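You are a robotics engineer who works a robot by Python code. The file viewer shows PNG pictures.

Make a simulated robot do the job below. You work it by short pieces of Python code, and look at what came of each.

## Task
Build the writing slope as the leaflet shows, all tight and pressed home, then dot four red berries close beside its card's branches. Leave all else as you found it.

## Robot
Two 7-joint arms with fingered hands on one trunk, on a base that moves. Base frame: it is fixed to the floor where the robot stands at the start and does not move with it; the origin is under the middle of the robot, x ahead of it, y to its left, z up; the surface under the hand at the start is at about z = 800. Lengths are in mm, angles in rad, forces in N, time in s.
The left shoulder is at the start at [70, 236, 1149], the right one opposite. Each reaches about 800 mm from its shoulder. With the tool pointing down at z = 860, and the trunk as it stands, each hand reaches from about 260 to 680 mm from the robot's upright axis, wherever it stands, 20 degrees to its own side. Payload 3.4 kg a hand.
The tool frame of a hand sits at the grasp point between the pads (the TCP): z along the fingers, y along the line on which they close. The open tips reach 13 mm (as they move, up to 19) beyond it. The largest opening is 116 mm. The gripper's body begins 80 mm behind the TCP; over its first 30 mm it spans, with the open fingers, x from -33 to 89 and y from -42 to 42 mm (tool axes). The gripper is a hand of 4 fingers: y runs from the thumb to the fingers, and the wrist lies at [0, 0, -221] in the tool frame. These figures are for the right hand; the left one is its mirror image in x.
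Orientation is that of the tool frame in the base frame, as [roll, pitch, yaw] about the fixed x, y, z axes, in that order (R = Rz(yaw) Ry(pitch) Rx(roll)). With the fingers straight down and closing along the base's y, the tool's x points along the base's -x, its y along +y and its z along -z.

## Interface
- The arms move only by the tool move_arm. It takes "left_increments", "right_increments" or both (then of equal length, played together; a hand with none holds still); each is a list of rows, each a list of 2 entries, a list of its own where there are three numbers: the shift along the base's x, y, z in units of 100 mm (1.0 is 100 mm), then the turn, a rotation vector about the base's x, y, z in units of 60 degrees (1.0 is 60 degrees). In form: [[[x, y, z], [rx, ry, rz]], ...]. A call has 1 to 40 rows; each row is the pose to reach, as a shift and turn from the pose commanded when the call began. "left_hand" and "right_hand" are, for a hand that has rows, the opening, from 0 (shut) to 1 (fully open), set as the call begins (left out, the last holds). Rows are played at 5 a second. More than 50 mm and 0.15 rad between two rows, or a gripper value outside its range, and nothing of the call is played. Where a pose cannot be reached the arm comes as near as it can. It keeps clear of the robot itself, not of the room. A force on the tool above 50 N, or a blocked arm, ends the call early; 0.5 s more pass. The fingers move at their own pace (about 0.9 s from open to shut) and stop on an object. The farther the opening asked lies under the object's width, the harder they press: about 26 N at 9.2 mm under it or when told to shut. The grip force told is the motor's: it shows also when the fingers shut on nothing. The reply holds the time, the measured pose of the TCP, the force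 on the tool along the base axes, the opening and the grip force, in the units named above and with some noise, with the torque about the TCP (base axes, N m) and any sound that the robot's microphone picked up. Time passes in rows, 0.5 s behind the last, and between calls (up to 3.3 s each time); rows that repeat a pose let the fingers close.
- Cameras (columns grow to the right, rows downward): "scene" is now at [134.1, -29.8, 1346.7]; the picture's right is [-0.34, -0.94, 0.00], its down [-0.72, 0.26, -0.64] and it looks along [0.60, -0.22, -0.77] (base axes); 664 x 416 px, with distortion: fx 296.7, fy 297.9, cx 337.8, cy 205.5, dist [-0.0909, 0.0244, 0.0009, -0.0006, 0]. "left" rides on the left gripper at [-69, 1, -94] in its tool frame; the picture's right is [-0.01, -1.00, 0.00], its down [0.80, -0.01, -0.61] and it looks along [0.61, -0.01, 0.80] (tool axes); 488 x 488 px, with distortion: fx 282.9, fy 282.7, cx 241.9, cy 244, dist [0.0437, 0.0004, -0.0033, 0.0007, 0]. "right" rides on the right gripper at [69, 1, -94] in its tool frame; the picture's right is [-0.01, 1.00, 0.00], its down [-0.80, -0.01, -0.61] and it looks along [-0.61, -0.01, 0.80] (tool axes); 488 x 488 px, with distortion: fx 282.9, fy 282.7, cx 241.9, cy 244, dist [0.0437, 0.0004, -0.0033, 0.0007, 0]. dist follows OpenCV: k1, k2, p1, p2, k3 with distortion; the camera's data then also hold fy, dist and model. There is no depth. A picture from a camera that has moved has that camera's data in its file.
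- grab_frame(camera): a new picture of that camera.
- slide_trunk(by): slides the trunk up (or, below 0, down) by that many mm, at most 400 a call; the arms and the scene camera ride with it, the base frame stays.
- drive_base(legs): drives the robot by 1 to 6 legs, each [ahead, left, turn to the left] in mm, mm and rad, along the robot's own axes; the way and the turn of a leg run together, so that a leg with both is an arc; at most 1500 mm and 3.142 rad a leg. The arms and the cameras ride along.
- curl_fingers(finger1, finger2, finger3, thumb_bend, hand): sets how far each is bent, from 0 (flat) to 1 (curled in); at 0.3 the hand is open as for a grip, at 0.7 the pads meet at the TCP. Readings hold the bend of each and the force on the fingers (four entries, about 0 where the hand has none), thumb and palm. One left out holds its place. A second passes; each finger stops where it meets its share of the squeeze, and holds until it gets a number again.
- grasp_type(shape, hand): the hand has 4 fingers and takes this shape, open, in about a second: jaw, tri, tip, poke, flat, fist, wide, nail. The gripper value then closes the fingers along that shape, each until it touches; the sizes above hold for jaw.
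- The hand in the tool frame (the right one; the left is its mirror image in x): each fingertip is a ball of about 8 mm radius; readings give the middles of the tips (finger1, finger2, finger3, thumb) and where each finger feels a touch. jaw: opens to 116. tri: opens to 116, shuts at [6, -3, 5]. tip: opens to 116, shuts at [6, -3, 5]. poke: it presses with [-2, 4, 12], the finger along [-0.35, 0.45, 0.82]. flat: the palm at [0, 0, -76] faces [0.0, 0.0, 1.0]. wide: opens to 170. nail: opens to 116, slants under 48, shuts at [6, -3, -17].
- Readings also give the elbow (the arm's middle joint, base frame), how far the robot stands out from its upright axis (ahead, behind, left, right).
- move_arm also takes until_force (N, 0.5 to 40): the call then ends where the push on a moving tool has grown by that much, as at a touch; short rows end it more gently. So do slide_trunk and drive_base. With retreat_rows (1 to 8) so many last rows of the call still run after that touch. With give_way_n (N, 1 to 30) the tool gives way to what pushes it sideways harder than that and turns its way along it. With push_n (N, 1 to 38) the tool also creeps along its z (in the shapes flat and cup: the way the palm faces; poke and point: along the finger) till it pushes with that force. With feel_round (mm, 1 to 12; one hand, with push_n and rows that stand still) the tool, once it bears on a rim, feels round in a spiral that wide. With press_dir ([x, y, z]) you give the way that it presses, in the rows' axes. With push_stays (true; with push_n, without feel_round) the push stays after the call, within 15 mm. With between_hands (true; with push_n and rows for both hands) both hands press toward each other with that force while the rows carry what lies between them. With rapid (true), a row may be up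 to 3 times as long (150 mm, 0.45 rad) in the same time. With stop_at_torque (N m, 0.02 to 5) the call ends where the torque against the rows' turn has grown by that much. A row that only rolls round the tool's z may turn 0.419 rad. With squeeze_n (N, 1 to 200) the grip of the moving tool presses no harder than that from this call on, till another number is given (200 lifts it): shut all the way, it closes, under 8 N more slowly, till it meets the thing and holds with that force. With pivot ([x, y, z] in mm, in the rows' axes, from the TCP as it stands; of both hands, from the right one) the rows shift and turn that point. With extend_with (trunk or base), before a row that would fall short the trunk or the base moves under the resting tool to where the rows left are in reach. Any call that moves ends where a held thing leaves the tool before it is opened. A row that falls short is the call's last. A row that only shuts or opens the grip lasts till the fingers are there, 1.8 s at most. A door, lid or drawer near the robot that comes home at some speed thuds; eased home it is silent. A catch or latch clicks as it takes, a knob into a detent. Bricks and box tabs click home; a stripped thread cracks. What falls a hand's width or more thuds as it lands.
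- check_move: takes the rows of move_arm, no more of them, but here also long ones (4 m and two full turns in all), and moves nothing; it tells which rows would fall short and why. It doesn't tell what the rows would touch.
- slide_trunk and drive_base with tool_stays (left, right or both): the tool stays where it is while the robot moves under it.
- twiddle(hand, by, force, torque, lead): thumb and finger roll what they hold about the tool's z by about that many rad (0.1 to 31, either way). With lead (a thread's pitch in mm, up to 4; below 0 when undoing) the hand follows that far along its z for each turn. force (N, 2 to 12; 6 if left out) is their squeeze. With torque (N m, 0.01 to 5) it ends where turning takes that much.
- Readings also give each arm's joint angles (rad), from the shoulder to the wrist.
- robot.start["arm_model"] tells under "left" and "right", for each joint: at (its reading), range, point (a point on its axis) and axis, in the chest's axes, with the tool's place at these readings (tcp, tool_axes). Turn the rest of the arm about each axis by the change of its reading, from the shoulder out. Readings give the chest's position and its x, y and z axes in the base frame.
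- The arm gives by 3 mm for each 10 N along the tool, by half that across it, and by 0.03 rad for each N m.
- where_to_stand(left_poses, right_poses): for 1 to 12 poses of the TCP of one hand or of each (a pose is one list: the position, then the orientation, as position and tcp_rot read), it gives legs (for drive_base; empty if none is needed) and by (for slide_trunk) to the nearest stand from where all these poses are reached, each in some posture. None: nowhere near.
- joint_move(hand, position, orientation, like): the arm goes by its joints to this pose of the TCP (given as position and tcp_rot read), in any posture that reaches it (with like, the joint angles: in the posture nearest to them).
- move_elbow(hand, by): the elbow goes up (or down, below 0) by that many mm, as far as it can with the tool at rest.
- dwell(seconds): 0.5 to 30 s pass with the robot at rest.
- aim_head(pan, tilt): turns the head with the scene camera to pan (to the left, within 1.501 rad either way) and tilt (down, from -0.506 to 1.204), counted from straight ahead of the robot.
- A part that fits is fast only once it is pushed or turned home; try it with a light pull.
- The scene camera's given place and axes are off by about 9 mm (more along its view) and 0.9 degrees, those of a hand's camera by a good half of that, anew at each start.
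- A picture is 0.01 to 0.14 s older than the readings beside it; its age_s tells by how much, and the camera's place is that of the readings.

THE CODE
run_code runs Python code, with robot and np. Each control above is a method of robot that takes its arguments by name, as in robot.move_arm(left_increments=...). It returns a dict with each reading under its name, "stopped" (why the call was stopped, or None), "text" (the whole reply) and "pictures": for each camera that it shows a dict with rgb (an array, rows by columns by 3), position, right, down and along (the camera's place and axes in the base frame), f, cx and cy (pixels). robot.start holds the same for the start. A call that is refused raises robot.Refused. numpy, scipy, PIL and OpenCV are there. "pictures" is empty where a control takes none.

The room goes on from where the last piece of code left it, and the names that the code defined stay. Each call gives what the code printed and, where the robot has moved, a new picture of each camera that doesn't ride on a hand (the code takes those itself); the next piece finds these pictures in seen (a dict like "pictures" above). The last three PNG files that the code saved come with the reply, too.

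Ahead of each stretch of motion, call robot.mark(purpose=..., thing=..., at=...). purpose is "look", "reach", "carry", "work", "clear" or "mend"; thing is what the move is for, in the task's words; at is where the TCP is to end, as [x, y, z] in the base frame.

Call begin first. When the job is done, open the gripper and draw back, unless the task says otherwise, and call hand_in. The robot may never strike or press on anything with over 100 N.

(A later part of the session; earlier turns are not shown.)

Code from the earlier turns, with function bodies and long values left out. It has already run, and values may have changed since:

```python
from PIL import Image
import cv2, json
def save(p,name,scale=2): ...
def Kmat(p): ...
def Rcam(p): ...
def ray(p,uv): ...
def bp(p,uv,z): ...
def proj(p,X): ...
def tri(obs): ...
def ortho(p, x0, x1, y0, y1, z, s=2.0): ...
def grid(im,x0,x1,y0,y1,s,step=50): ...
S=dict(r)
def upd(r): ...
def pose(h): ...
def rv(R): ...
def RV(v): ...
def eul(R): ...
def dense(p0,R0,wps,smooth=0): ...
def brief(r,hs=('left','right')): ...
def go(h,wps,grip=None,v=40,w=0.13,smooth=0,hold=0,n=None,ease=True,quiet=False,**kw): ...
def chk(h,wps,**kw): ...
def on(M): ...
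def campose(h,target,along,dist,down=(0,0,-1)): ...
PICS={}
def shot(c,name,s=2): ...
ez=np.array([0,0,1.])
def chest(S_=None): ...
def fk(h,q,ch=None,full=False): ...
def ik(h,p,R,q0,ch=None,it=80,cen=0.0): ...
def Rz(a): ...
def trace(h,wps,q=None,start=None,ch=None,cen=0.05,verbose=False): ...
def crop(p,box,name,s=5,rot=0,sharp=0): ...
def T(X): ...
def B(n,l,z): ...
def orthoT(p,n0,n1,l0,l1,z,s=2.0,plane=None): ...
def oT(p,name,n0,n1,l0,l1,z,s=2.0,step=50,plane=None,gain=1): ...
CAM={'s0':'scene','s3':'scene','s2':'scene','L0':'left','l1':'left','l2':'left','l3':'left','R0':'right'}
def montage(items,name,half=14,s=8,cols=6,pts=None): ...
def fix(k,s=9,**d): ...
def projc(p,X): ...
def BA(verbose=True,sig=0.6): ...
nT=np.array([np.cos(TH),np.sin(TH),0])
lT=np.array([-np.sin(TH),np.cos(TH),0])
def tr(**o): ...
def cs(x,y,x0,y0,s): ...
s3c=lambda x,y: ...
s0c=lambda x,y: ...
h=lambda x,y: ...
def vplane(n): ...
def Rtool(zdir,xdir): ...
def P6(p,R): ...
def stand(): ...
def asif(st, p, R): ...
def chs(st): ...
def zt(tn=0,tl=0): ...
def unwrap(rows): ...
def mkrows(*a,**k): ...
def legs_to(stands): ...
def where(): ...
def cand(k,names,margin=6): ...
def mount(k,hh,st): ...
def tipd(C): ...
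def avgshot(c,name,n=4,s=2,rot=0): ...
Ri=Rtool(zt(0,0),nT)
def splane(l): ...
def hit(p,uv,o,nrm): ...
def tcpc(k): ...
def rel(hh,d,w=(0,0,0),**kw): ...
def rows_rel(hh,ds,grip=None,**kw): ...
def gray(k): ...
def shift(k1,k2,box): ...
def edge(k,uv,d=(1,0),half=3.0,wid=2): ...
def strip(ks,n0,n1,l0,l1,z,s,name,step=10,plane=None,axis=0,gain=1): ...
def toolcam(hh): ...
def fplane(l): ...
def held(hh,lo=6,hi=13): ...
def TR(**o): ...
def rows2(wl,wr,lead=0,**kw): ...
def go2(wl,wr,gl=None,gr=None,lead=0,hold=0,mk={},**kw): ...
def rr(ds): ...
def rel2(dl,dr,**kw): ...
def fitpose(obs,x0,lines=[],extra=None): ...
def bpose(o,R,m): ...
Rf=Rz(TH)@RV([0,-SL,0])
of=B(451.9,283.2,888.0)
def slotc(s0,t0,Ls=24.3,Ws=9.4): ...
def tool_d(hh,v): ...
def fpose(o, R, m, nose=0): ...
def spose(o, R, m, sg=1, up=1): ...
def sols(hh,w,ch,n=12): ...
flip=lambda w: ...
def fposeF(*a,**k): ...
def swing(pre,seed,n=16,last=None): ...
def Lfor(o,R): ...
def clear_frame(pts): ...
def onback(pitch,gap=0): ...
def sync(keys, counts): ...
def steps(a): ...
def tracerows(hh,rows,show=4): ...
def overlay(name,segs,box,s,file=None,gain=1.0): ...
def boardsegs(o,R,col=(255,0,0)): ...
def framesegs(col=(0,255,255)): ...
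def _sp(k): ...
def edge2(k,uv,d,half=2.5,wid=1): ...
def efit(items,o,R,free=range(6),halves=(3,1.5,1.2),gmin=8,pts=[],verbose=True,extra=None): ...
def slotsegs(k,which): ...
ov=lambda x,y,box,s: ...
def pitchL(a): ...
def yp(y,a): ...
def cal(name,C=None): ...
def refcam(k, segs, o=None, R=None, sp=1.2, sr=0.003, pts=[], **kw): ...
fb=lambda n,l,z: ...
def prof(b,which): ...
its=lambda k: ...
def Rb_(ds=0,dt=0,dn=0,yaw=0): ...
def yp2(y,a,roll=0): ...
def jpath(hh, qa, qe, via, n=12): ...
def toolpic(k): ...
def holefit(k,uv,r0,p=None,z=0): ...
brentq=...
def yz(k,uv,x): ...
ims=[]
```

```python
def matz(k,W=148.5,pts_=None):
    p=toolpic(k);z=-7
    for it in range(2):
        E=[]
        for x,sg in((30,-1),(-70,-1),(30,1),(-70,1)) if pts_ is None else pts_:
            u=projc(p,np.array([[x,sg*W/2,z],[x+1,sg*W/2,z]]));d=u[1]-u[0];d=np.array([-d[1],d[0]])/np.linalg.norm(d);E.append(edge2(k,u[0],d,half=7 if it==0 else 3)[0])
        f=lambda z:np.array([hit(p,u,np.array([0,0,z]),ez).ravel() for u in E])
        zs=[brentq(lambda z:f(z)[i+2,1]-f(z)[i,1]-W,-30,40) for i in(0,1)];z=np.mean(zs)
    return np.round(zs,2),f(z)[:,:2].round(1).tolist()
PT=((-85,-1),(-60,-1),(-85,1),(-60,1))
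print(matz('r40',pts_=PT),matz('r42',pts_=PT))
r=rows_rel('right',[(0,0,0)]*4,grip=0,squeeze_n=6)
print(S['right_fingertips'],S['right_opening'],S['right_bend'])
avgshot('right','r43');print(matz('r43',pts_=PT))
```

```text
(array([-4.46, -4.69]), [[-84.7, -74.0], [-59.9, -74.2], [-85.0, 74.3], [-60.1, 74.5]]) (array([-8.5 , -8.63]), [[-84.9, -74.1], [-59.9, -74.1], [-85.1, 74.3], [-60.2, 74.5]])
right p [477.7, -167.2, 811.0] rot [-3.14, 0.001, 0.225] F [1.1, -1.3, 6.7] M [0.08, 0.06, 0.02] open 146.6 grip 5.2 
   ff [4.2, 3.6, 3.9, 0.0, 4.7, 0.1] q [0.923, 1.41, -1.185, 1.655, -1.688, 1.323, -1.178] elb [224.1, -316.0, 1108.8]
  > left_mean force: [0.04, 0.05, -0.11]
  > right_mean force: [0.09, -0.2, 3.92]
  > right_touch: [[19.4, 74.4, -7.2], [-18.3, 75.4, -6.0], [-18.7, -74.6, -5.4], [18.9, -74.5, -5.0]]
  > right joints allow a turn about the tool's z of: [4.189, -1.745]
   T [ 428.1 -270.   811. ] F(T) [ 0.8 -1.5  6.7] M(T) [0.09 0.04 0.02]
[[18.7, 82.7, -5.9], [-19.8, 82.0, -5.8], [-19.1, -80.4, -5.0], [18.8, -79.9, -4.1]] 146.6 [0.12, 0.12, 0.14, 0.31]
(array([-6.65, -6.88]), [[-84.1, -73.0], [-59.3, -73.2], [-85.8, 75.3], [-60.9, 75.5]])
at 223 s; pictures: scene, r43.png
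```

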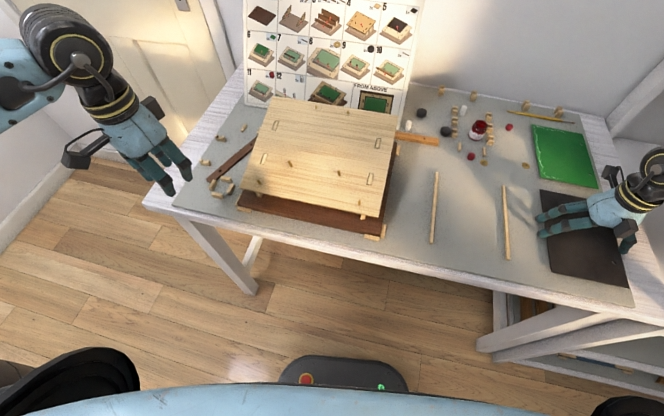

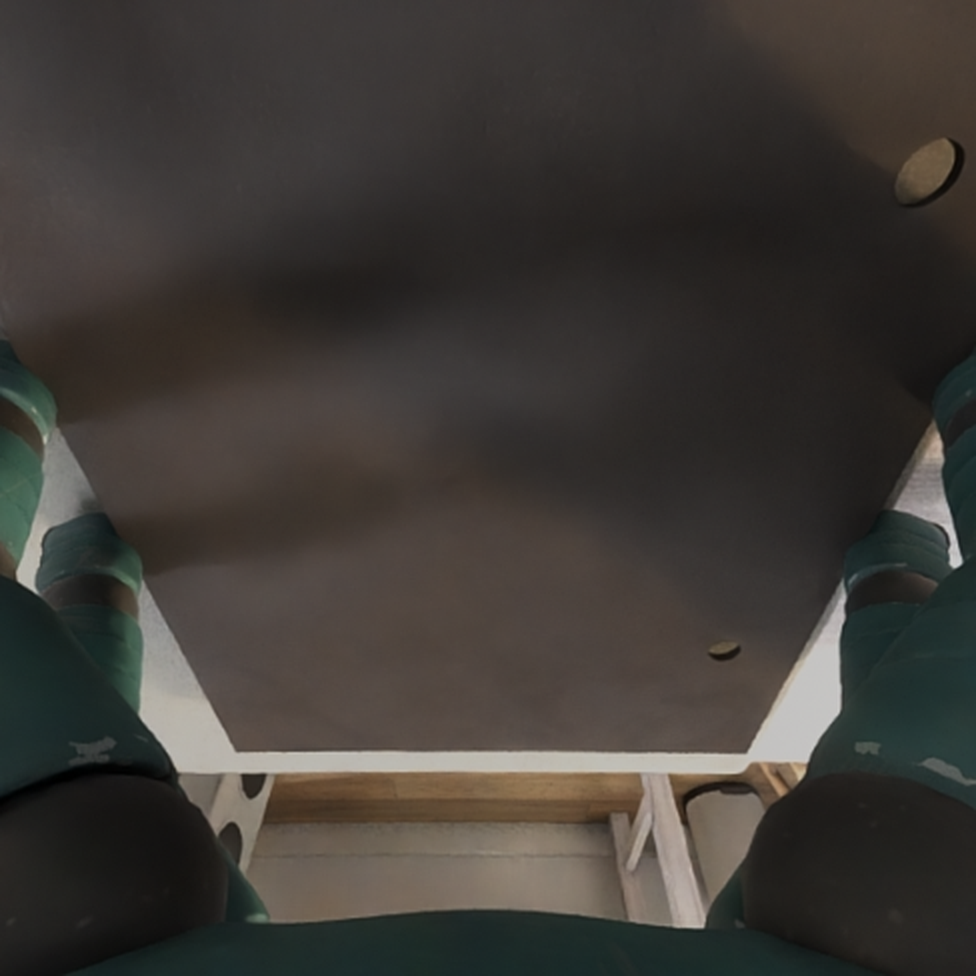

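```python
robot.mark(purpose="carry",thing="mat",at=[float(x) for x in of+Rf@np.array([12,0,5.])])
r=rows_rel('right',[(0,0,z) for z in(1,2,3,4.5,6,7)])
print(S['right_fingertips'],S['right_opening'],S['right_bend'])
avgshot('right','r44');print(matz('r44',pts_=PT))
```

```text
right p [477.6, -169.5, 816.0] rot [3.14, 0.001, 0.225] F [0.0, 1.2, 0.1] M [-0.04, 0.03, -0.04] open 145.4 grip 5.3 
   ff [2.9, 2.4, 2.8, 0.0, 2.4, 0.1] q [0.929, 1.417, -1.18, 1.663, -1.688, 1.335, -1.176] elb [219.8, -318.6, 1112.2]
  > right_touch: [[18.7, 75.1, -3.8], [-19.8, 75.6, -3.1], [-19.0, -72.6, -2.8], [19.2, -73.5, -3.1]]
  > right joints allow a turn about the tool's z of: [4.189, -1.745]
   T [ 427.5 -272.2  816. ] F(T) [0.3 1.2 0.1] M(T) [-0.03  0.04 -0.04]
[[19.2, 80.7, -5.0], [-19.5, 80.6, -4.1], [-18.5, -80.3, -3.4], [19.8, -78.8, -3.8]] 145.4 [0.14, 0.14, 0.15, 0.32]
(array([-2.64, -2.94]), [[-84.4, -73.1], [-59.6, -73.4], [-85.9, 75.1], [-60.9, 75.4]])
at 224 s; pictures: scene, r44.png
```

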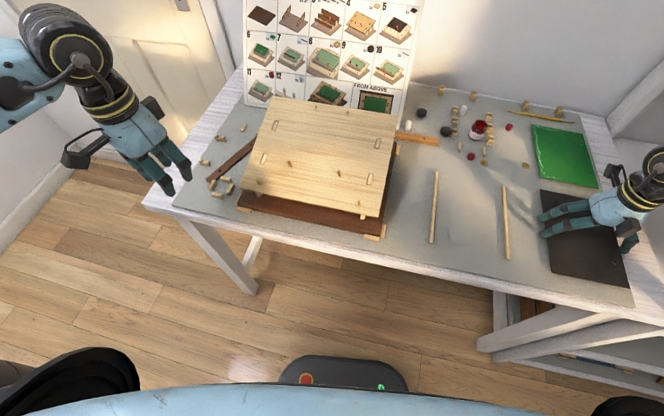

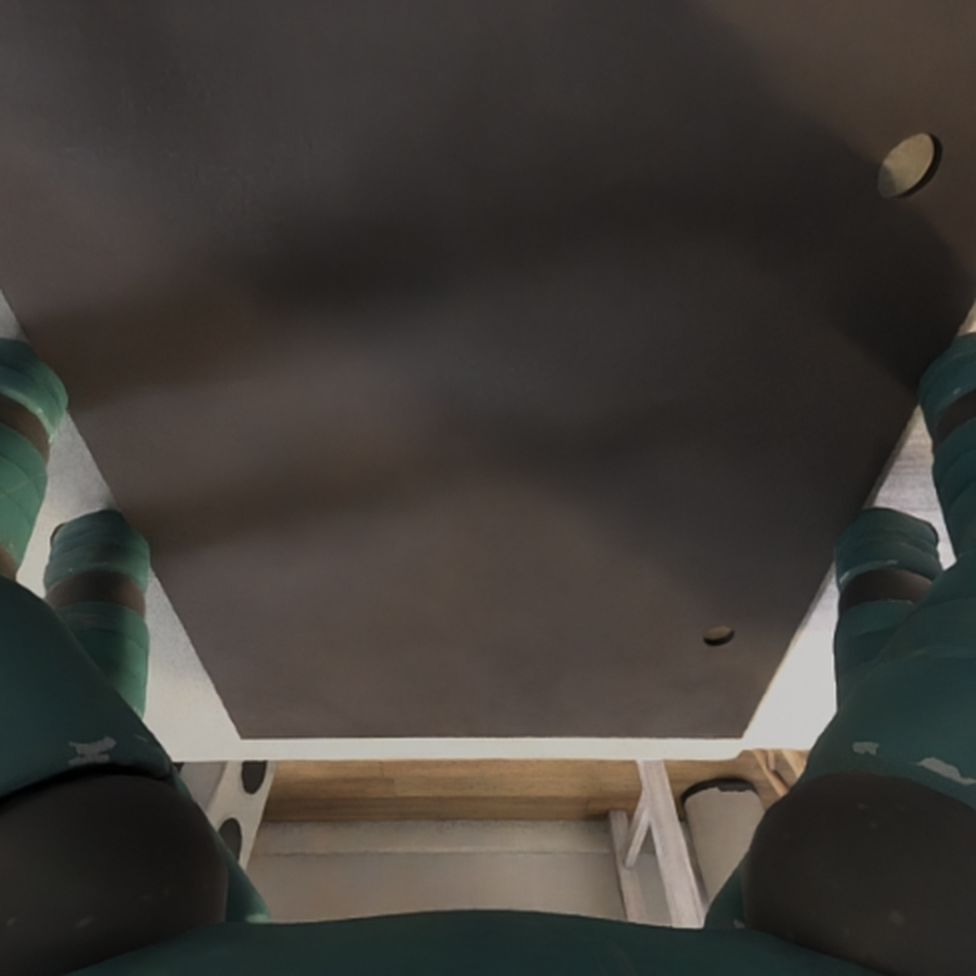

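```python
X=[B(428,-197,813),B(652,-206,813),B(330,-271,813),B(562,-273,813)]
for k in PICS:
    if k not in CAM: continue
    try:p=cal(k)
    except Exception as e:continue
    out=[]
    for x in X:
        d=x-p['position'];c=d@p['along']
        if c<=0:out.append(None);continue
        if abs(d@p['right']/c)>1.15 or abs(d@p['down']/c)>0.85:out.append(None);continue
        u=projc(p,x)[0];H,W_=p['rgb'].shape[:2]
        out.append((int(np.linalg.norm(d)),int(np.degrees(np.arctan2(-d[2],T(d)[1]*-1 if len(out)<2 else T(d)[0])))) if 0<u[0]<W_ and 0<u[1]<H else None)
    if any(o and o[1]<45 for o in out):print(k,out)
```

```text
l1 [(502, 35), (494, 34), (594, 131), (544, 92)]
l4 [(550, 23), (585, 23), (633, 122), (625, 67)]
l5 [(881, 14), (909, 14), (961, 120), (959, 65)]
l6 [(880, 14), (908, 14), (960, 120), (958, 65)]
l7 [(880, 14), (909, 14), (960, 120), (959, 65)]
l8 [(880, 14), (909, 14), (960, 120), (959, 65)]
l9 [(880, 14), (909, 14), (960, 120), (959, 65)]
l10 [(880, 14), (909, 14), (960, 120), (959, 65)]
l11 [(880, 14), (909, 14), (960, 120), (959, 65)]
l12 [(882, 14), (910, 14), (962, 120), (960, 65)]
l13 [(882, 14), (910, 14), (962, 120), (960, 65)]
l14 [(882, 14), (910, 14), (962, 120), (960, 65)]
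l15 [(882, 14), (910, 14), (962, 120), (960, 65)]
l16 [(882, 14), (910, 14), (962, 120), (961, 65)]
l17 [(881, 14), (910, 14), (961, 120), (960, 65)]
l18 [(880, 14), (908, 14), (960, 120), (958, 65)]
l19 [(881, 14), (910, 14), (961, 120), (960, 65)]
l20 [(881, 14), (910, 14), (961, 120), (960, 65)]
l21 [(881, 14), (910, 14), (961, 120), (960, 65)]
l22 [(881, 14), (910, 14), (961, 120), (960, 65)]
l23 [(753, 17), (798, 16), (828, 110), (839, 55)]
l24 [(614, 17), (699, 17), (674, 84), (720, 36)]
l25 [(613, 24), (624, 24), (702, 128), (675, 83)]
l26 [(588, 16), (596, 16), (682, 142), (651, 82)]
l27 [(402, 15), (472, 15), (482, 128), (496, 37)]
l28 [(398, 11), (469, 10), (479, 139), (494, 28)]
l29 [(404, 17), (473, 17), (484, 127), (497, 40)]
l30 [(699, 14), (743, 14), (776, 117), (784, 52)]
l31 [(378, 37), (448, 36), (449, 111), None]
l32 [(373, 31), None, None, None]
l33 [(373, 31), None, None, None]
l34 [(374, 31), None, None, None]
l35 [(502, 38), (583, 37), (559, 95), (595, 56)]
l41 [(685, 15), (731, 15), (762, 116), (771, 53)]
at 224 s; pictures: none, as the robot has not moved
```

```python
ims=[]
for k in['l4','l24','l25','l26','l27','l28','l29','l35']:
    im=orthoT(cal(k),300,780,-360,-130,812,1.0);im=(im*(130/max(20,im[im.sum(2)>0].mean()))).clip(0,255).astype('uint8');im=grid(im,300,780,-360,-130,1.0,50);cv2.putText(im,k,(60,45),0,0.7,(255,255,0),2);ims.append(im)
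Image.fromarray(np.vstack([np.hstack(ims[:4]),np.hstack(ims[4:])])).resize((1380,1440)).save('f1.png')
```

```text
at 224 s; pictures: f1.png
```

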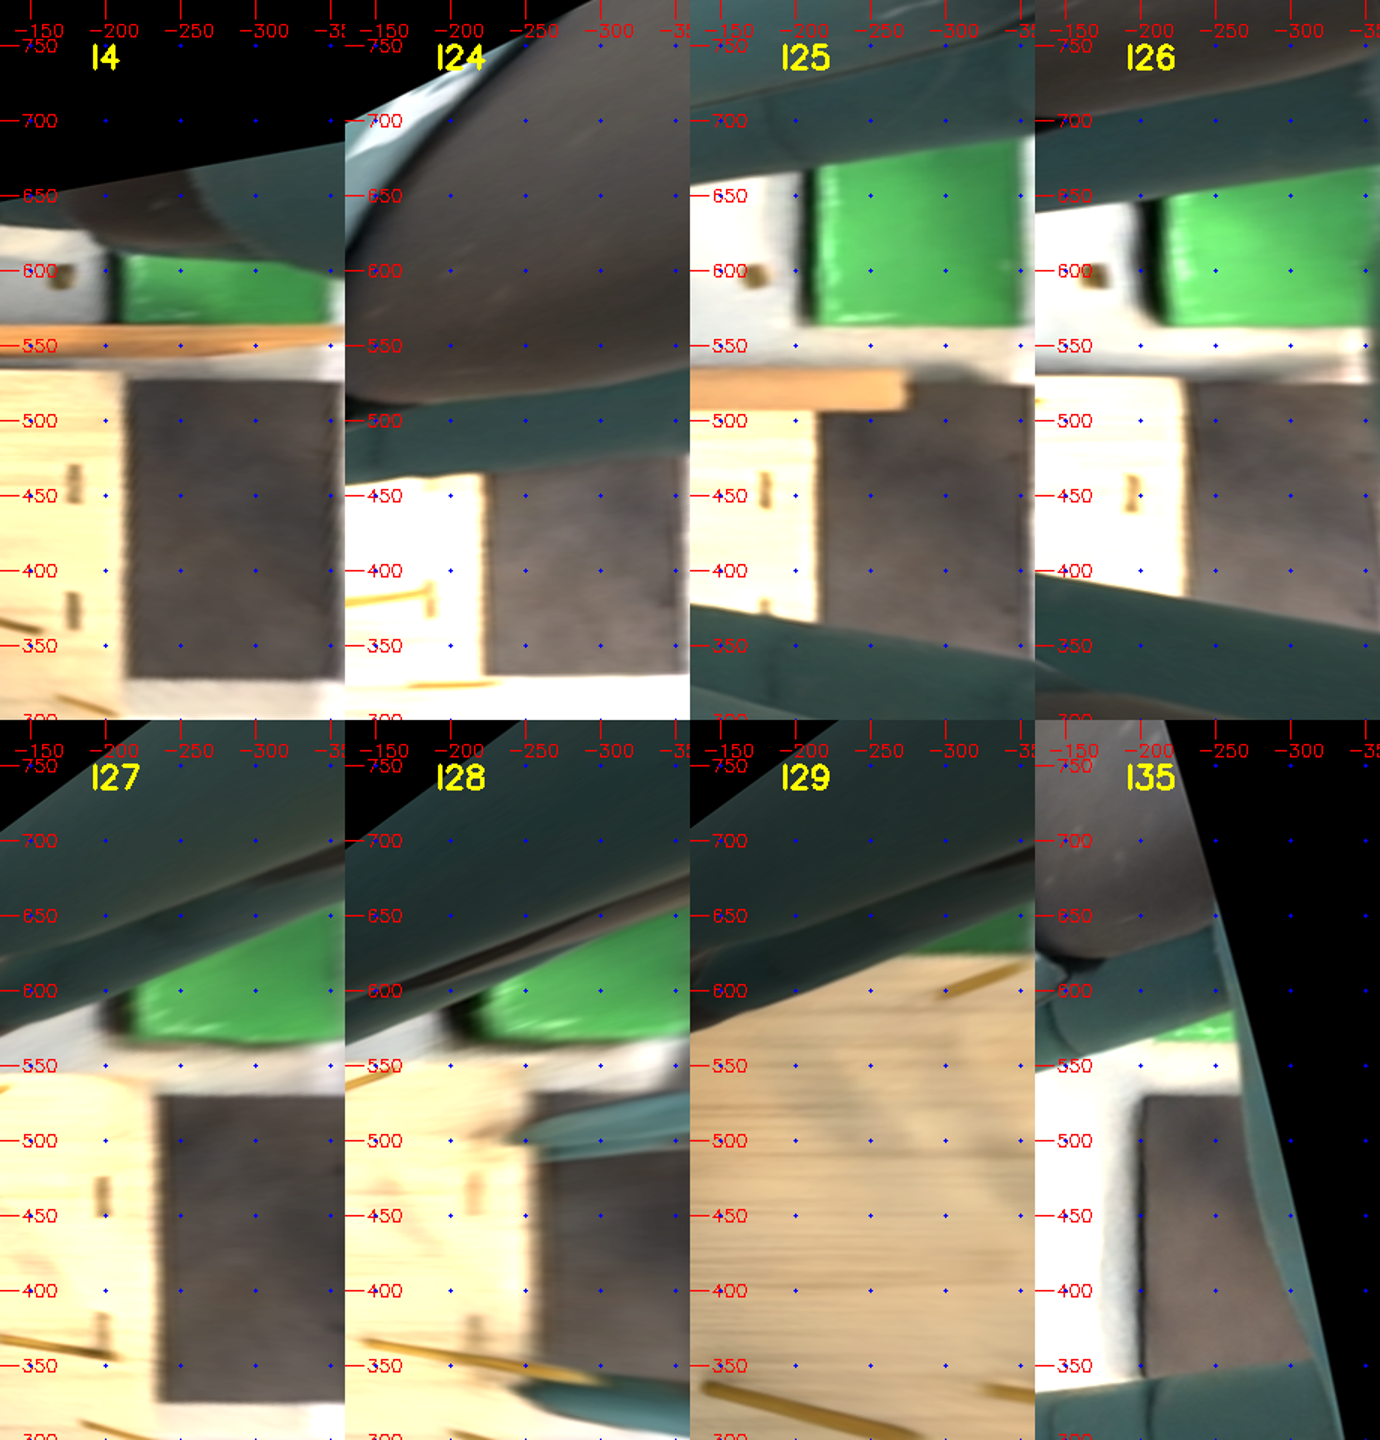

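```python
r=upd(robot.dwell(seconds=1.5));brief(r,('right',));print(S['right_fingertips'],S['right_opening'],S['right_bend'])
avgshot('right','r45');print(matz('r45',pts_=PT))
```

```text
right p [478.9, -168.2, 817.4] rot [3.142, 0.001, 0.225] F [-0.7, -0.5, 1.3] M [-0.01, -0.02, -0.02] open 145.1 grip 5.1 
   ff [2.8, 2.4, 2.7, 0.0, 2.5, 0.0] q [0.93, 1.415, -1.18, 1.66, -1.688, 1.337, -1.178] elb [221.8, -318.3, 1112.5]
  > left_mean force: [-0.07, 0.3, 0.02]
  > right_mean force: [-0.19, 0.0, 0.13]
  > right_touch: [[19.3, 75.4, -2.5], [-19.1, 75.7, -1.8], [-19.3, -72.8, -1.1], [19.1, -72.6, -2.2]]
[[19.2, 80.7, -5.0], [-19.5, 80.6, -4.1], [-18.9, -78.9, -4.3], [19.8, -78.8, -3.8]] 145.1 [0.14, 0.14, 0.16, 0.32]
(array([-2.19, -2.46]), [[-85.3, -73.2], [-60.3, -73.4], [-86.7, 75.0], [-61.6, 75.3]])
at 226 s; pictures: scene, r45.png
```

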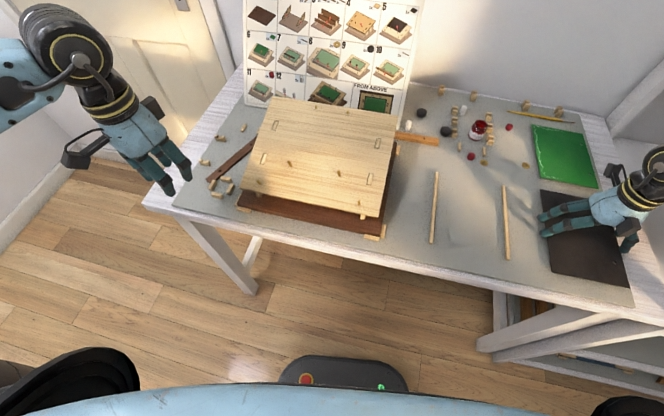

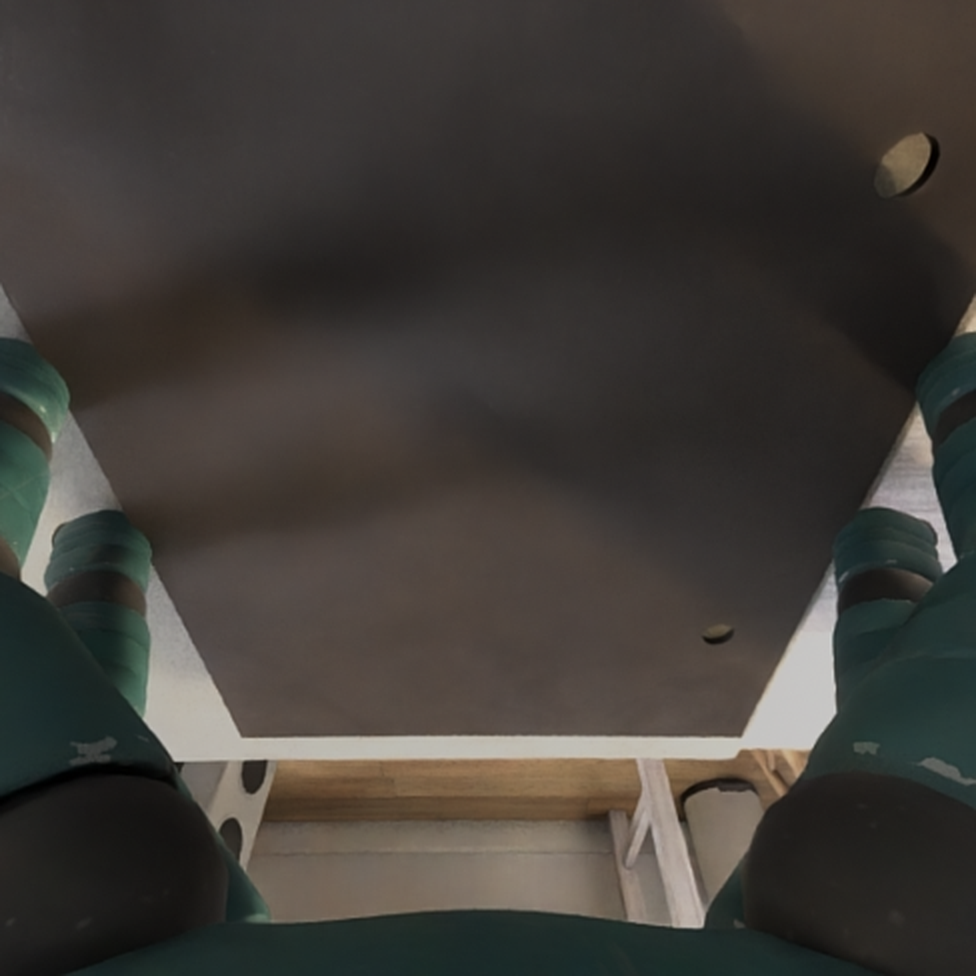

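```python
def Lpick(n,l0,z0,beta=np.radians(35),sg=1):
    return B(n,l0,z0),Rtool(B(0,-np.cos(beta),-np.sin(beta)),sg*nT)
def Lplace(al,hN,u=118,sg=1,beta=None):
    beta=al if beta is None else beta
    d=Rf@np.array([np.cos(al),0,np.sin(al)]);z=-(Rf@np.array([np.cos(beta),0,np.sin(beta)]))
    return of+Rf@np.array([-44,0,hN])+d*u,Rtool(z,-sg*lT)
def postgap(pts):
    P=np.array([T(x) for x in np.r_[np.linspace(pts[1],pts[3],8),np.linspace(pts[3],pts[5],8)]]);rad=np.r_[np.linspace(55,74,8),np.linspace(74,45,8)]
    d=np.hypot(np.maximum(0,np.maximum(285-P[:,0],P[:,0]-315)),np.maximum(0,P[:,1]+442));return (d-rad).min()
qL0=np.array([1.5,0.3,-1.6,1.3,-1.5,0.7,0.7]);qR0=np.array(S['right_joint angles'])
for stc in [(190,60,-0.2,0),(190,100,-0.3,0),(190,100,-0.1,0),(190,130,-0.3,0),(190,100,-0.3,80),(190,60,-0.1,60),(160,100,-0.4,50)]:
    ch=chs(stc);out=[]
    for sg in(1,-1):
        for w in(Lpick(652,-218,836,sg=sg),Lplace(0.35,35,sg=sg),Lplace(0.12,2,sg=sg,beta=0.65)):
            s_=sols('left',w,ch,5);s_=[x for x in s_ if x[0][5]>0] or s_
            out.append((s_[0][0].round(1).tolist(),round(s_[0][1],2),T(s_[0][2]).round().tolist()) if s_ else None)
    q,e,el,m=ik('right',B(652,-330,830),Ri,qR0,ch,cen=0.03)
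    print(stc,'R',round(e),round(m,2),T(el).round(),round(postgap(fk('right',q,ch,True)[2])))
    for o_ in out:print('     ',o_)
```

```text
(190, 60, -0.2, 0) R 0 0.51 [ 359. -407. 1080.] -18
      ([1.0, 0.1, -1.3, 1.2, -1.7, 0.6, 2.6], 0.44, [533.0, 242.0, 1000.0])
      ([1.8, 1.2, -1.9, 1.9, -0.8, 2.0, 1.0], 0.02, [468.0, 497.0, 1160.0])
      ([1.4, 1.3, -1.5, 2.0, -1.1, 1.9, 1.0], 0.13, [451.0, 509.0, 1124.0])
      ([1.2, 0.1, -1.6, 1.2, -1.4, 0.4, -0.6], 0.55, [554.0, 242.0, 1040.0])
      None
      ([1.1, 1.3, -1.2, 2.0, -1.2, 1.9, -2.1], 0.08, [449.0, 509.0, 1108.0])
(190, 100, -0.3, 0) R 0 0.52 [ 350. -357. 1082.] 18
      ([1.6, 0.0, -2.2, 1.2, 0.2, 0.1, 1.5], 0.33, [580.0, 208.0, 1130.0])
      ([1.3, 1.3, -1.4, 2.0, -0.8, 2.0, 1.2], 0.01, [491.0, 523.0, 1121.0])
      ([1.0, 1.3, -1.2, 2.1, -1.1, 1.9, 1.1], 0.15, [478.0, 532.0, 1110.0])
      ([0.6, -0.2, -0.6, 1.2, 0.8, -1.0, 2.4], 0.23, [463.0, 200.0, 932.0])
      ([1.2, 1.3, -1.3, 2.0, -0.8, 2.0, -1.9], 0.0, [491.0, 523.0, 1117.0])
      ([1.7, 1.4, -1.8, 2.1, -1.1, 1.8, -2.1], 0.26, [482.0, 531.0, 1144.0])
(190, 100, -0.1, 0) R 0 0.54 [ 354. -383. 1087.] -3
      ([1.1, -0.2, -1.4, 0.8, -1.5, 0.6, 2.3], 0.19, [502.0, 222.0, 1021.0])
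      ([1.7, 0.9, -1.9, 1.8, -0.7, 1.9, 1.0], 0.08, [485.0, 512.0, 1163.0])
      ([-0.9, 2.4, 0.6, 1.9, -0.7, 1.4, 0.7], 0.13, [482.0, 476.0, 1259.0])
      ([0.9, -0.3, -1.1, 0.8, -1.8, 0.8, -0.8], 0.14, [481.0, 214.0, 996.0])
      ([1.6, 0.9, -1.7, 1.8, -0.8, 2.0, -2.1], 0.04, [483.0, 514.0, 1145.0])
      ([1.4, 1.0, -1.5, 1.9, -1.1, 1.8, -2.1], 0.16, [470.0, 526.0, 1120.0])
(190, 130, -0.3, 0) R 0 0.52 [ 349. -329. 1083.] 44
      ([0.7, -0.1, -0.8, 1.0, 1.0, -0.9, -0.7], 0.26, [492.0, 223.0, 959.0])
      ([-0.7, 2.3, 0.4, 2.0, -0.5, 1.6, 0.8], 0.3, [518.0, 490.0, 1263.0])
      ([-0.7, 2.3, 0.4, 2.1, -0.7, 1.3, 0.8], 0.31, [513.0, 494.0, 1266.0])
      ([0.8, -0.1, -1.0, 1.0, -2.0, 0.8, -0.6], 0.34, [514.0, 235.0, 973.0])
      ([1.3, 1.2, -1.3, 2.0, -0.8, 2.0, -1.9], 0.05, [509.0, 537.0, 1113.0])
      ([1.0, 1.2, -1.0, 2.1, -1.2, 1.9, -1.9], 0.12, [496.0, 544.0, 1088.0])
(190, 100, -0.3, 80) R 0 0.67 [ 357. -339. 1129.] 38
      ([0.6, -0.1, -0.8, 0.9, 1.1, -0.7, -0.9], 0.29, [477.0, 207.0, 1019.0])
      ([-0.9, 2.3, 0.3, 1.9, -0.6, 1.5, 0.6], 0.25, [537.0, 453.0, 1316.0])
      ([-0.9, 2.2, 0.3, 2.0, -0.8, 1.2, 0.8], 0.25, [531.0, 465.0, 1309.0])
      None
      ([-0.9, 2.2, 0.4, 1.9, -0.6, 1.5, -2.4], 0.21, [534.0, 465.0, 1303.0])
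      ([0.6, 1.2, -0.9, 2.0, -1.4, 1.8, -2.1], 0.21, [472.0, 524.0, 1144.0])
(190, 60, -0.1, 60) R 0 0.65 [ 367. -409. 1124.] -13
      ([1.0, -0.1, -1.6, 0.8, -1.2, 0.5, 2.1], 0.29, [505.0, 209.0, 1068.0])
      ([1.6, 1.0, -2.0, 1.8, -0.9, 1.9, 0.9], 0.12, [473.0, 485.0, 1205.0])
      None
      ([1.0, -0.1, -1.5, 0.8, -1.3, 0.5, -1.0], 0.29, [500.0, 210.0, 1059.0])
      ([1.6, 1.0, -1.9, 1.8, -0.9, 1.9, -2.3], 0.11, [472.0, 486.0, 1202.0])
      ([1.2, 1.1, -1.4, 1.9, 1.8, -1.8, 0.9], 0.16, [446.0, 501.0, 1146.0])
(160, 100, -0.4, 50) R 0 0.52 [ 359. -279. 1117.] 95
      ([0.7, 0.1, -0.8, 1.1, -2.0, 0.8, 2.3], 0.46, [485.0, 217.0, 993.0])
      ([-0.7, 2.2, 0.1, 1.9, -0.6, 1.6, 0.6], 0.4, [512.0, 452.0, 1297.0])
      ([1.3, 1.4, -1.6, 2.0, 2.0, -1.7, -2.2], 0.31, [473.0, 516.0, 1177.0])
      ([1.1, 0.2, -1.5, 1.1, -1.3, 0.4, -0.7], 0.63, [548.0, 232.0, 1064.0])
      ([2.0, -0.4, 2.4, 1.9, 0.6, 1.6, 2.5], 0.0, [503.0, 118.0, 1291.0])
      ([0.7, 1.4, -0.9, 2.0, -1.2, 1.8, -2.1], 0.23, [466.0, 517.0, 1153.0])
at 226 s; pictures: none, as the robot has not moved
```

```python
pp,RR2,pts,ax=fk('left',np.array(S['left_joint angles']),None,True)
print([T(x).round() for x in pts]);c0,C0=chest();shL=C0.T@(pts[1]-c0);LU=np.linalg.norm(pts[3]-pts[1]);LF=np.linalg.norm(pts[5]-pts[3]);print(shL,LU,LF)
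def simple(hh,w,stc,sw):
    c,C=chs(stc);sg=1 if hh=='left' else -1;sh=c+C@(shL*[1,sg,1]);wr=w[0]-221*w[1][:,2];d=np.linalg.norm(wr-sh)
    if d>LU+LF-25 or d<265:return None
    e=(wr-sh)/d;a=(LU**2-LF**2+d*d)/(2*d);r=np.sqrt(LU**2-a*a);out=np.cross(ez,e)*sg;out/=np.linalg.norm(out);up=np.cross(e,out)*sg
    el=sh+a*e+r*(out*np.cos(sw)+up*np.sin(sw));f=(wr-el)/LF
    return d,np.arccos(f@w[1][:,2]),el,sh,wr
def sheetpose(al,hN,ds=0,dt=0):
    return of+Rf@np.array([-44+ds,dt,hN]),Rf@RV([0,-al,0])
def grip_on(o,R,phi,U,Tt,nose=0,sg=1,dN=0):
    # hand at the sheet's back-left: o = middle of the holes, R = (u,t,normal)
    z=-(R[:,0]*np.cos(phi)+R[:,1]*np.sin(phi));x=np.cross(R[:,2],z)*sg
    return o+R@np.array([U,Tt,dN]),Rtool(z*np.cos(nose)-R[:,2]*np.sin(nose),x)
Rs0=np.array([lT,-nT,ez]).T
card0=(B(653,-328,817),Rs0);mat0=(B(427.7,-327,817.3),Rs0)
res=[]
import itertools
for phi,Tt in((0,0),(0,55),(0.44,62),(0.78,74)):
    best=[]
    for stc in itertools.product((100,130,160,190),range(20,300,40),(-0.5,-0.35,-0.2,-0.05,0.1),(0,80,160)):
        a=simple('left',grip_on(*card0,phi,108,Tt,0.6,dN=20),stc,-0.3);b=simple('left',grip_on(*sheetpose(0.32,25),phi,110,Tt),stc,0.2);c=simple('right',(B(652,-330,830),Ri),stc,0)
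        if a and b and c:
            g=postgap([0,c[3],0,c[2],0,c[4]])
            if g>20:best.append((round(b[1],2),stc,round(a[0]),round(b[0]),round(c[0]),round(g)))
    print(phi,Tt,sorted(best)[:5])
```

```text
[array([ -20.,  297., 1144.]), array([ -30.,  363., 1144.]), array([ -27.,  445., 1142.]), array([  10.,  635., 1141.]), array([ 108.,  609., 1154.]), array([ 283.,  503., 1181.]), array([ 283.,  503., 1126.])]
[ 66.797 236.6     0.2  ] 274.98768050112096 304.95635137679517
0 0 [(np.float64(1.82), (190, 100, -0.35, 80), 533, 374, 541, 47), (np.float64(1.85), (190, 140, -0.35, 0), 527, 356, 536, 62), (np.float64(1.86), (190, 20, -0.35, 160), 534, 415, 551, 28), (np.float64(1.92), (190, 100, -0.35, 0), 499, 352, 521, 24), (np.float64(1.97), (160, 100, -0.35, 0), 518, 381, 548, 52)]
0 55 [(np.float64(1.88), (190, 180, -0.35, 0), 526, 354, 554, 108), (np.float64(1.89), (190, 60, -0.2, 160), 552, 441, 529, 26), (np.float64(1.91), (190, 100, -0.35, 80), 502, 375, 541, 47), (np.float64(1.93), (190, 100, -0.2, 80), 532, 403, 509, 21), (np.float64(1.94), (190, 20, -0.35, 160), 503, 427, 551, 28)]
0.44 62 [(np.float64(1.7), (190, 180, -0.2, 0), 533, 369, 523, 76), (np.float64(1.71), (190, 140, -0.2, 80), 533, 399, 524, 56), (np.float64(1.71), (190, 180, -0.35, 0), 504, 341, 554, 108), (np.float64(1.74), (190, 100, -0.2, 160), 549, 445, 541, 56), (np.float64(1.75), (160, 180, -0.2, 0), 545, 398, 548, 101)]
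0.78 74 [(np.float64(1.58), (190, 180, -0.2, 0), 543, 356, 523, 76), (np.float64(1.61), (160, 180, -0.2, 0), 552, 384, 548, 101), (np.float64(1.61), (190, 180, -0.35, 0), 517, 335, 554, 108), (np.float64(1.64), (190, 140, -0.2, 80), 541, 399, 524, 56), (np.float64(1.67), (160, 140, -0.2, 80), 550, 424, 550, 81)]
at 226 s; pictures: none, as the robot has not moved
```

```python
def cornerpose(corner,xi,z,beta,sg):
    # left hand diagonal at the near-left corner; xi,z: the pinch point (5 mm ahead of the TCP)
    d=B(1,-1,0)/np.sqrt(2);zz=d*np.cos(beta)-ez*np.sin(beta);p=B(corner[0],corner[1],z)+d*xi-5*zz
    return p,Rtool(zz,sg*np.cross(ez,d))
matc=(330.3,-197.5)
pL,RL=pose('left');pR,RR_=pose('right')
for sg in(1,-1):
    e=cornerpose(matc,-5,880,0.6,sg);wv=rv(e[1]@RL.T);print(sg,np.linalg.norm(wv),T(e[1][:,0]).round(2))
    wl=[(B(285,200,975),RV(0.35*wv)@RL),(B(300,-60,930),RV(0.8*wv)@RL),e,cornerpose(matc,10,837,0.58,sg),cornerpose(matc,33,837,0.58,sg),cornerpose(matc,33,900,0.2,sg)]
    rows=mkrows(pL,RL,wl,smooth=10,v=45)
    rR=mkrows(pR,RR_,[(pR+ez*30,RR_),(B(428,-334,840),Ri)],n=8);rR+=[rR[-1]]*(len(rows)-8)
    print(len(rows),robot.check_move(left_increments=rows,right_increments=rR)['text'].split('\n')[0]);tracerows('left',rows,5)
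```

```text
1 1.4510675939033404 [0.71 0.71 0.  ]
21 left hand would fall short: row 12, 13, 14, 15, 16, 17, 18, 19, 20, 21 (row 12: the arm would meet the robot's body; short by 29.0 mm and 0.07 rad; no clear posture reaches the last pose from here; it does with the base -71.0 mm ahead and -71.0 to the left; with extend_with the robot looks for a place from which the rows are in reach)
left 4 [285. 296. 970.] elb [ 105.  602. 1138.] [ 1.5  1.  -1.4  2.3 -1.5  1.5  2.6] 0 0.26
left 9 [292.  73. 953.] elb [145. 386. 933.] [ 0.6  0.1 -0.9  2.2 -2.5  1.8  3. ] 9 0.0
left 14 [ 315. -143.  900.] elb [ 46. 242. 909.] [ 0.2 -0.4 -1.1  1.6 -2.9  1.2  3. ] 205 0.0
left 19 [ 350. -217.  892.] elb [-131.  221.  931.] [-0.6 -0.4 -0.8  1.4 -2.9  0.4  2.4] 381 0.0
left 20 [ 350. -217.  901.] elb [-122.  222.  926.] [-0.6 -0.4 -0.8  1.4 -2.9  0.3  2.1] 343 0.0
-1 2.153027997571542 [-0.71 -0.71 -0.  ]
23 left hand would fall short: row 18, 19, 20, 21, 22, 23 (row 18: the arm would meet the robot's body; short by 43.0 mm and 0.122 rad; no clear posture reaches the last pose from here; it does with the base -71.0 mm ahead and -71.0 to the left; with extend_with the robot looks for a place from which the rows are in reach)
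left 4 [285. 298. 970.] elb [ 130.  586. 1146.] [ 1.6  0.9 -1.4  2.4 -1.7  1.6  2.1] 0 0.13
left 9 [291. 103. 958.] elb [ 233.  434. 1177.] [ 1.7  0.2 -1.6  2.2 -2.1  1.5  2.2] 0 0.29
left 14 [302. -70. 926.] elb [ 236.  301. 1170.] [ 1.7 -0.3 -1.8  1.8 -2.4  1.2  1.9] 0 0.12
left 19 [ 351. -218.  850.] elb [ 202.  266. 1033.] [ 1.1 -0.4 -1.9  1.1 -2.9  0.8  1.4] 204 0.0
left 22 [ 350. -217.  901.] elb [ 229.  275. 1127.] [ 1.6 -0.4 -2.3  1.3 -2.9  1.   2.3] 383 0.0
at 226 s; pictures: scene
```

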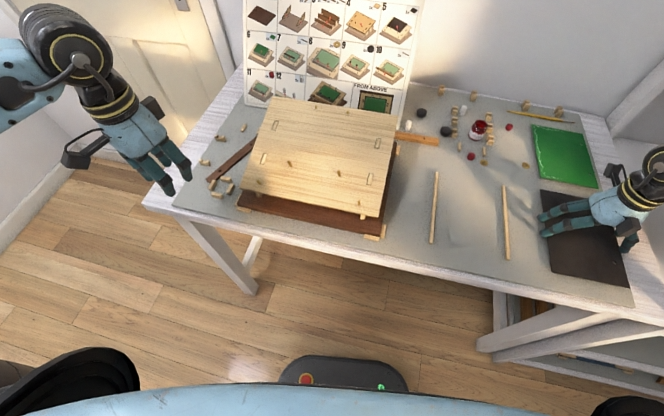

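```python
def bodygap(pts,stc):
    P=np.array([T(x) for x in np.linspace(pts[3],pts[5],8)]);return np.hypot(P[:,0]-stc[0],P[:,1]-stc[1]).min()
cardc=(562.5,-206.5)
def evalst(stc,corner,pr,place=False):
    ch=chs(stc);o=[]
    for w in(cornerpose(corner,5,840,0.58,-1),cornerpose(corner,33,900,0.3,-1)):
        q,e,el,m=ik('left',*w,[1.0,0.2,-1.4,1.4,-2.0,0.8,1.2],ch,it=40,cen=0.05);o.append((round(e),round(m,2),round(bodygap(fk('left',q,ch,True)[2],stc))))
    ql=q
    q,e,el,m=ik('right',B(*pr),Ri,qR0,ch,it=30,cen=0.02);o.append((round(e),round(q[3],2),round(postgap(fk('right',q,ch,True)[2]))))
    if place:
        q,e,el,m=ik('left',*grip_on(*sheetpose(0.32,25),0.78,110,76,sg=-1),[1.4,1.2,-1.4,2.0,-1.0,1.6,1.0],ch,it=40,cen=0.05);o.append((round(e),round(m,2),q.round(1).tolist()))
    return o,ql.round(1).tolist()
for stc in itertools.product((-60,-20),(40,90,130),(-0.2,-0.35,-0.5),(0,)):print(stc,*evalst(stc,matc,(428,-334,825)))
for stc in itertools.product((150,190),(80,130,170),(-0.3,-0.45),(0,)):print(stc,*evalst(stc,cardc,(652,-330,825),True))
```

```text
(-60, 40, -0.2, 0) [(15, 0.0, 281), (48, 0.0, 281), (0, np.float64(1.3), 11)] [1.9, -0.3, -2.4, 1.8, -2.9, 1.2, 2.5]
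(-60, 40, -0.35, 0) [(15, 0.0, 281), (36, 0.0, 281), (0, np.float64(1.04), 28)] [1.9, -0.2, -2.4, 1.9, -2.9, 1.3, 2.5]
(-60, 40, -0.5, 0) [(16, 0.0, 281), (27, 0.0, 282), (0, np.float64(0.65), 56)] [1.9, -0.1, -2.5, 2.1, -2.9, 1.4, 2.5]
(-60, 90, -0.2, 0) [(0, 0.0, 299), (31, 0.0, 296), (0, np.float64(1.19), 35)] [1.8, -0.4, -2.3, 1.6, -2.9, 1.1, 2.3]
(-60, 90, -0.35, 0) [(0, 0.0, 304), (22, 0.0, 304), (0, np.float64(0.91), 53)] [1.8, -0.2, -2.3, 1.7, -2.9, 1.2, 2.4]
(-60, 90, -0.5, 0) [(0, 0.0, 304), (16, 0.0, 305), (0, np.float64(0.3), 82)] [1.8, -0.1, -2.4, 1.9, -2.9, 1.3, 2.4]
(-60, 130, -0.2, 0) [(0, 0.03, 304), (48, 0.0, 308), (0, np.float64(1.07), 55)] [1.7, -0.4, -2.2, 1.4, -2.9, 1.1, 2.2]
(-60, 130, -0.35, 0) [(0, 0.04, 318), (15, 0.0, 317), (0, np.float64(0.75), 71)] [1.7, -0.3, -2.3, 1.6, -2.9, 1.2, 2.2]
(-60, 130, -0.5, 0) [(0, 0.03, 325), (10, 0.0, 325), (20, np.float64(0.46), 86)] [1.7, -0.2, -2.3, 1.7, -2.9, 1.3, 2.3]
(-20, 40, -0.2, 0) [(7, 0.0, 245), (30, 0.0, 245), (0, np.float64(1.53), -3)] [1.9, -0.4, -2.3, 1.9, -2.9, 1.3, 2.4]
(-20, 40, -0.35, 0) [(3, 0.0, 245), (19, 0.0, 245), (0, np.float64(1.32), 10)] [1.9, -0.2, -2.3, 2.0, -2.9, 1.4, 2.5]
(-20, 40, -0.5, 0) [(2, 0.0, 245), (11, 0.0, 245), (0, np.float64(1.06), 29)] [1.9, -0.1, -2.4, 2.1, -2.9, 1.5, 2.5]
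(-20, 90, -0.2, 0) [(0, 0.01, 268), (27, 0.0, 270), (0, np.float64(1.43), 21)] [1.7, -0.4, -2.2, 1.7, -2.9, 1.2, 2.3]
(-20, 90, -0.35, 0) [(0, 0.02, 270), (12, 0.0, 271), (0, np.float64(1.21), 35)] [1.8, -0.3, -2.3, 1.8, -2.9, 1.3, 2.3]
(-20, 90, -0.5, 0) [(0, 0.03, 270), (5, 0.0, 271), (0, np.float64(0.93), 53)] [1.8, -0.2, -2.3, 1.9, -2.9, 1.5, 2.4]
(-20, 130, -0.2, 0) [(0, 0.03, 280), (68, 0.0, 292), (0, np.float64(1.33), 42)] [1.6, -0.4, -2.2, 1.5, -2.9, 1.2, 2.1]
(-20, 130, -0.35, 0) [(0, 0.05, 290), (9, 0.0, 290), (0, np.float64(1.1), 54)] [1.7, -0.3, -2.2, 1.6, -2.9, 1.3, 2.2]
(-20, 130, -0.5, 0) [(0, 0.06, 295), (3, 0.0, 296), (0, np.float64(0.76), 72)] [1.7, -0.2, -2.2, 1.7, -2.9, 1.4, 2.3]
(150, 80, -0.3, 0) [(1, 0.0, 320), (32, 0.0, 318), (0, np.float64(0.94), 36), (0, 0.17, [1.3, 1.8, -1.7, 1.7, -0.5, 1.8, -2.5])] [1.8, -0.3, -2.3, 1.7, -2.9, 1.1, 2.4]
(150, 80, -0.45, 0) [(3, 0.0, 322), (26, 0.0, 323), (0, np.float64(0.43), 101), (0, 0.12, [1.5, 2.0, -1.8, 1.8, -0.6, 1.9, -2.5])] [1.8, -0.1, -2.4, 1.8, -2.9, 1.2, 2.4]
(150, 130, -0.3, 0) [(0, 0.04, 328), (20, 0.0, 324), (0, np.float64(0.75), 87), (0, 0.31, [1.3, 1.7, -1.6, 1.8, -0.5, 1.7, -2.4])] [1.7, -0.3, -2.3, 1.4, -2.9, 1.1, 2.2]
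(150, 130, -0.45, 0) [(0, 0.03, 342), (15, 0.0, 340), (15, np.float64(0.11), 171), (0, 0.26, [1.5, 2.0, -1.8, 1.9, -0.6, 1.7, -2.4])] [1.7, -0.2, -2.3, 1.6, -2.9, 1.2, 2.3]
(150, 170, -0.3, 0) [(0, 0.09, 324), (32, 0.0, 324), (0, np.float64(0.47), 146), (0, 0.42, [1.3, 1.7, -1.6, 1.9, -0.5, 1.6, -2.4])] [1.6, -0.4, -2.2, 1.2, -2.9, 1.0, 2.1]
(150, 170, -0.45, 0) [(0, 0.08, 348), (8, 0.0, 344), (34, np.float64(0.09), 191), (0, 0.38, [1.4, 1.9, -1.8, 2.0, -0.5, 1.6, -2.4])] [1.6, -0.3, -2.2, 1.4, -2.9, 1.1, 2.2]
(190, 80, -0.3, 0) [(0, 0.01, 288), (20, 0.0, 288), (0, np.float64(1.24), 5), (0, 0.19, [1.4, 1.9, -1.7, 1.9, -0.6, 1.8, -2.5])] [1.8, -0.3, -2.3, 1.7, -2.9, 1.2, 2.3]
(190, 80, -0.45, 0) [(0, 0.01, 288), (13, 0.0, 289), (0, np.float64(0.96), 36), (0, 0.13, [1.5, 2.2, -1.8, 1.9, -0.6, 1.9, -2.5])] [1.8, -0.2, -2.3, 1.9, -2.9, 1.4, 2.4]
(190, 130, -0.3, 0) [(0, 0.05, 304), (13, 0.0, 303), (0, np.float64(1.1), 48), (0, 0.34, [1.4, 1.9, -1.7, 2.0, -0.6, 1.7, -2.4])] [1.7, -0.4, -2.2, 1.5, -2.9, 1.2, 2.2]
(190, 130, -0.45, 0) [(0, 0.05, 314), (7, 0.0, 314), (0, np.float64(0.77), 87), (0, 0.27, [1.5, 2.1, -1.8, 2.0, -0.6, 1.7, -2.4])] [1.7, -0.2, -2.2, 1.6, -2.9, 1.3, 2.2]
(190, 170, -0.3, 0) [(0, 0.05, 305), (56, 0.0, 315), (0, np.float64(0.95), 89), (0, 0.45, [1.3, 1.8, -1.7, 2.1, -0.5, 1.6, -2.4])] [1.5, -0.4, -2.2, 1.3, -2.9, 1.1, 2.1]
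(190, 170, -0.45, 0) [(0, 0.09, 325), (4, 0.0, 324), (0, np.float64(0.51), 143), (0, 0.39, [1.5, 2.1, -1.8, 2.1, -0.6, 1.6, -2.4])] [1.6, -0.3, -2.2, 1.4, -2.9, 1.2, 2.1]
at 226 s; pictures: none, as the robot has not moved
```

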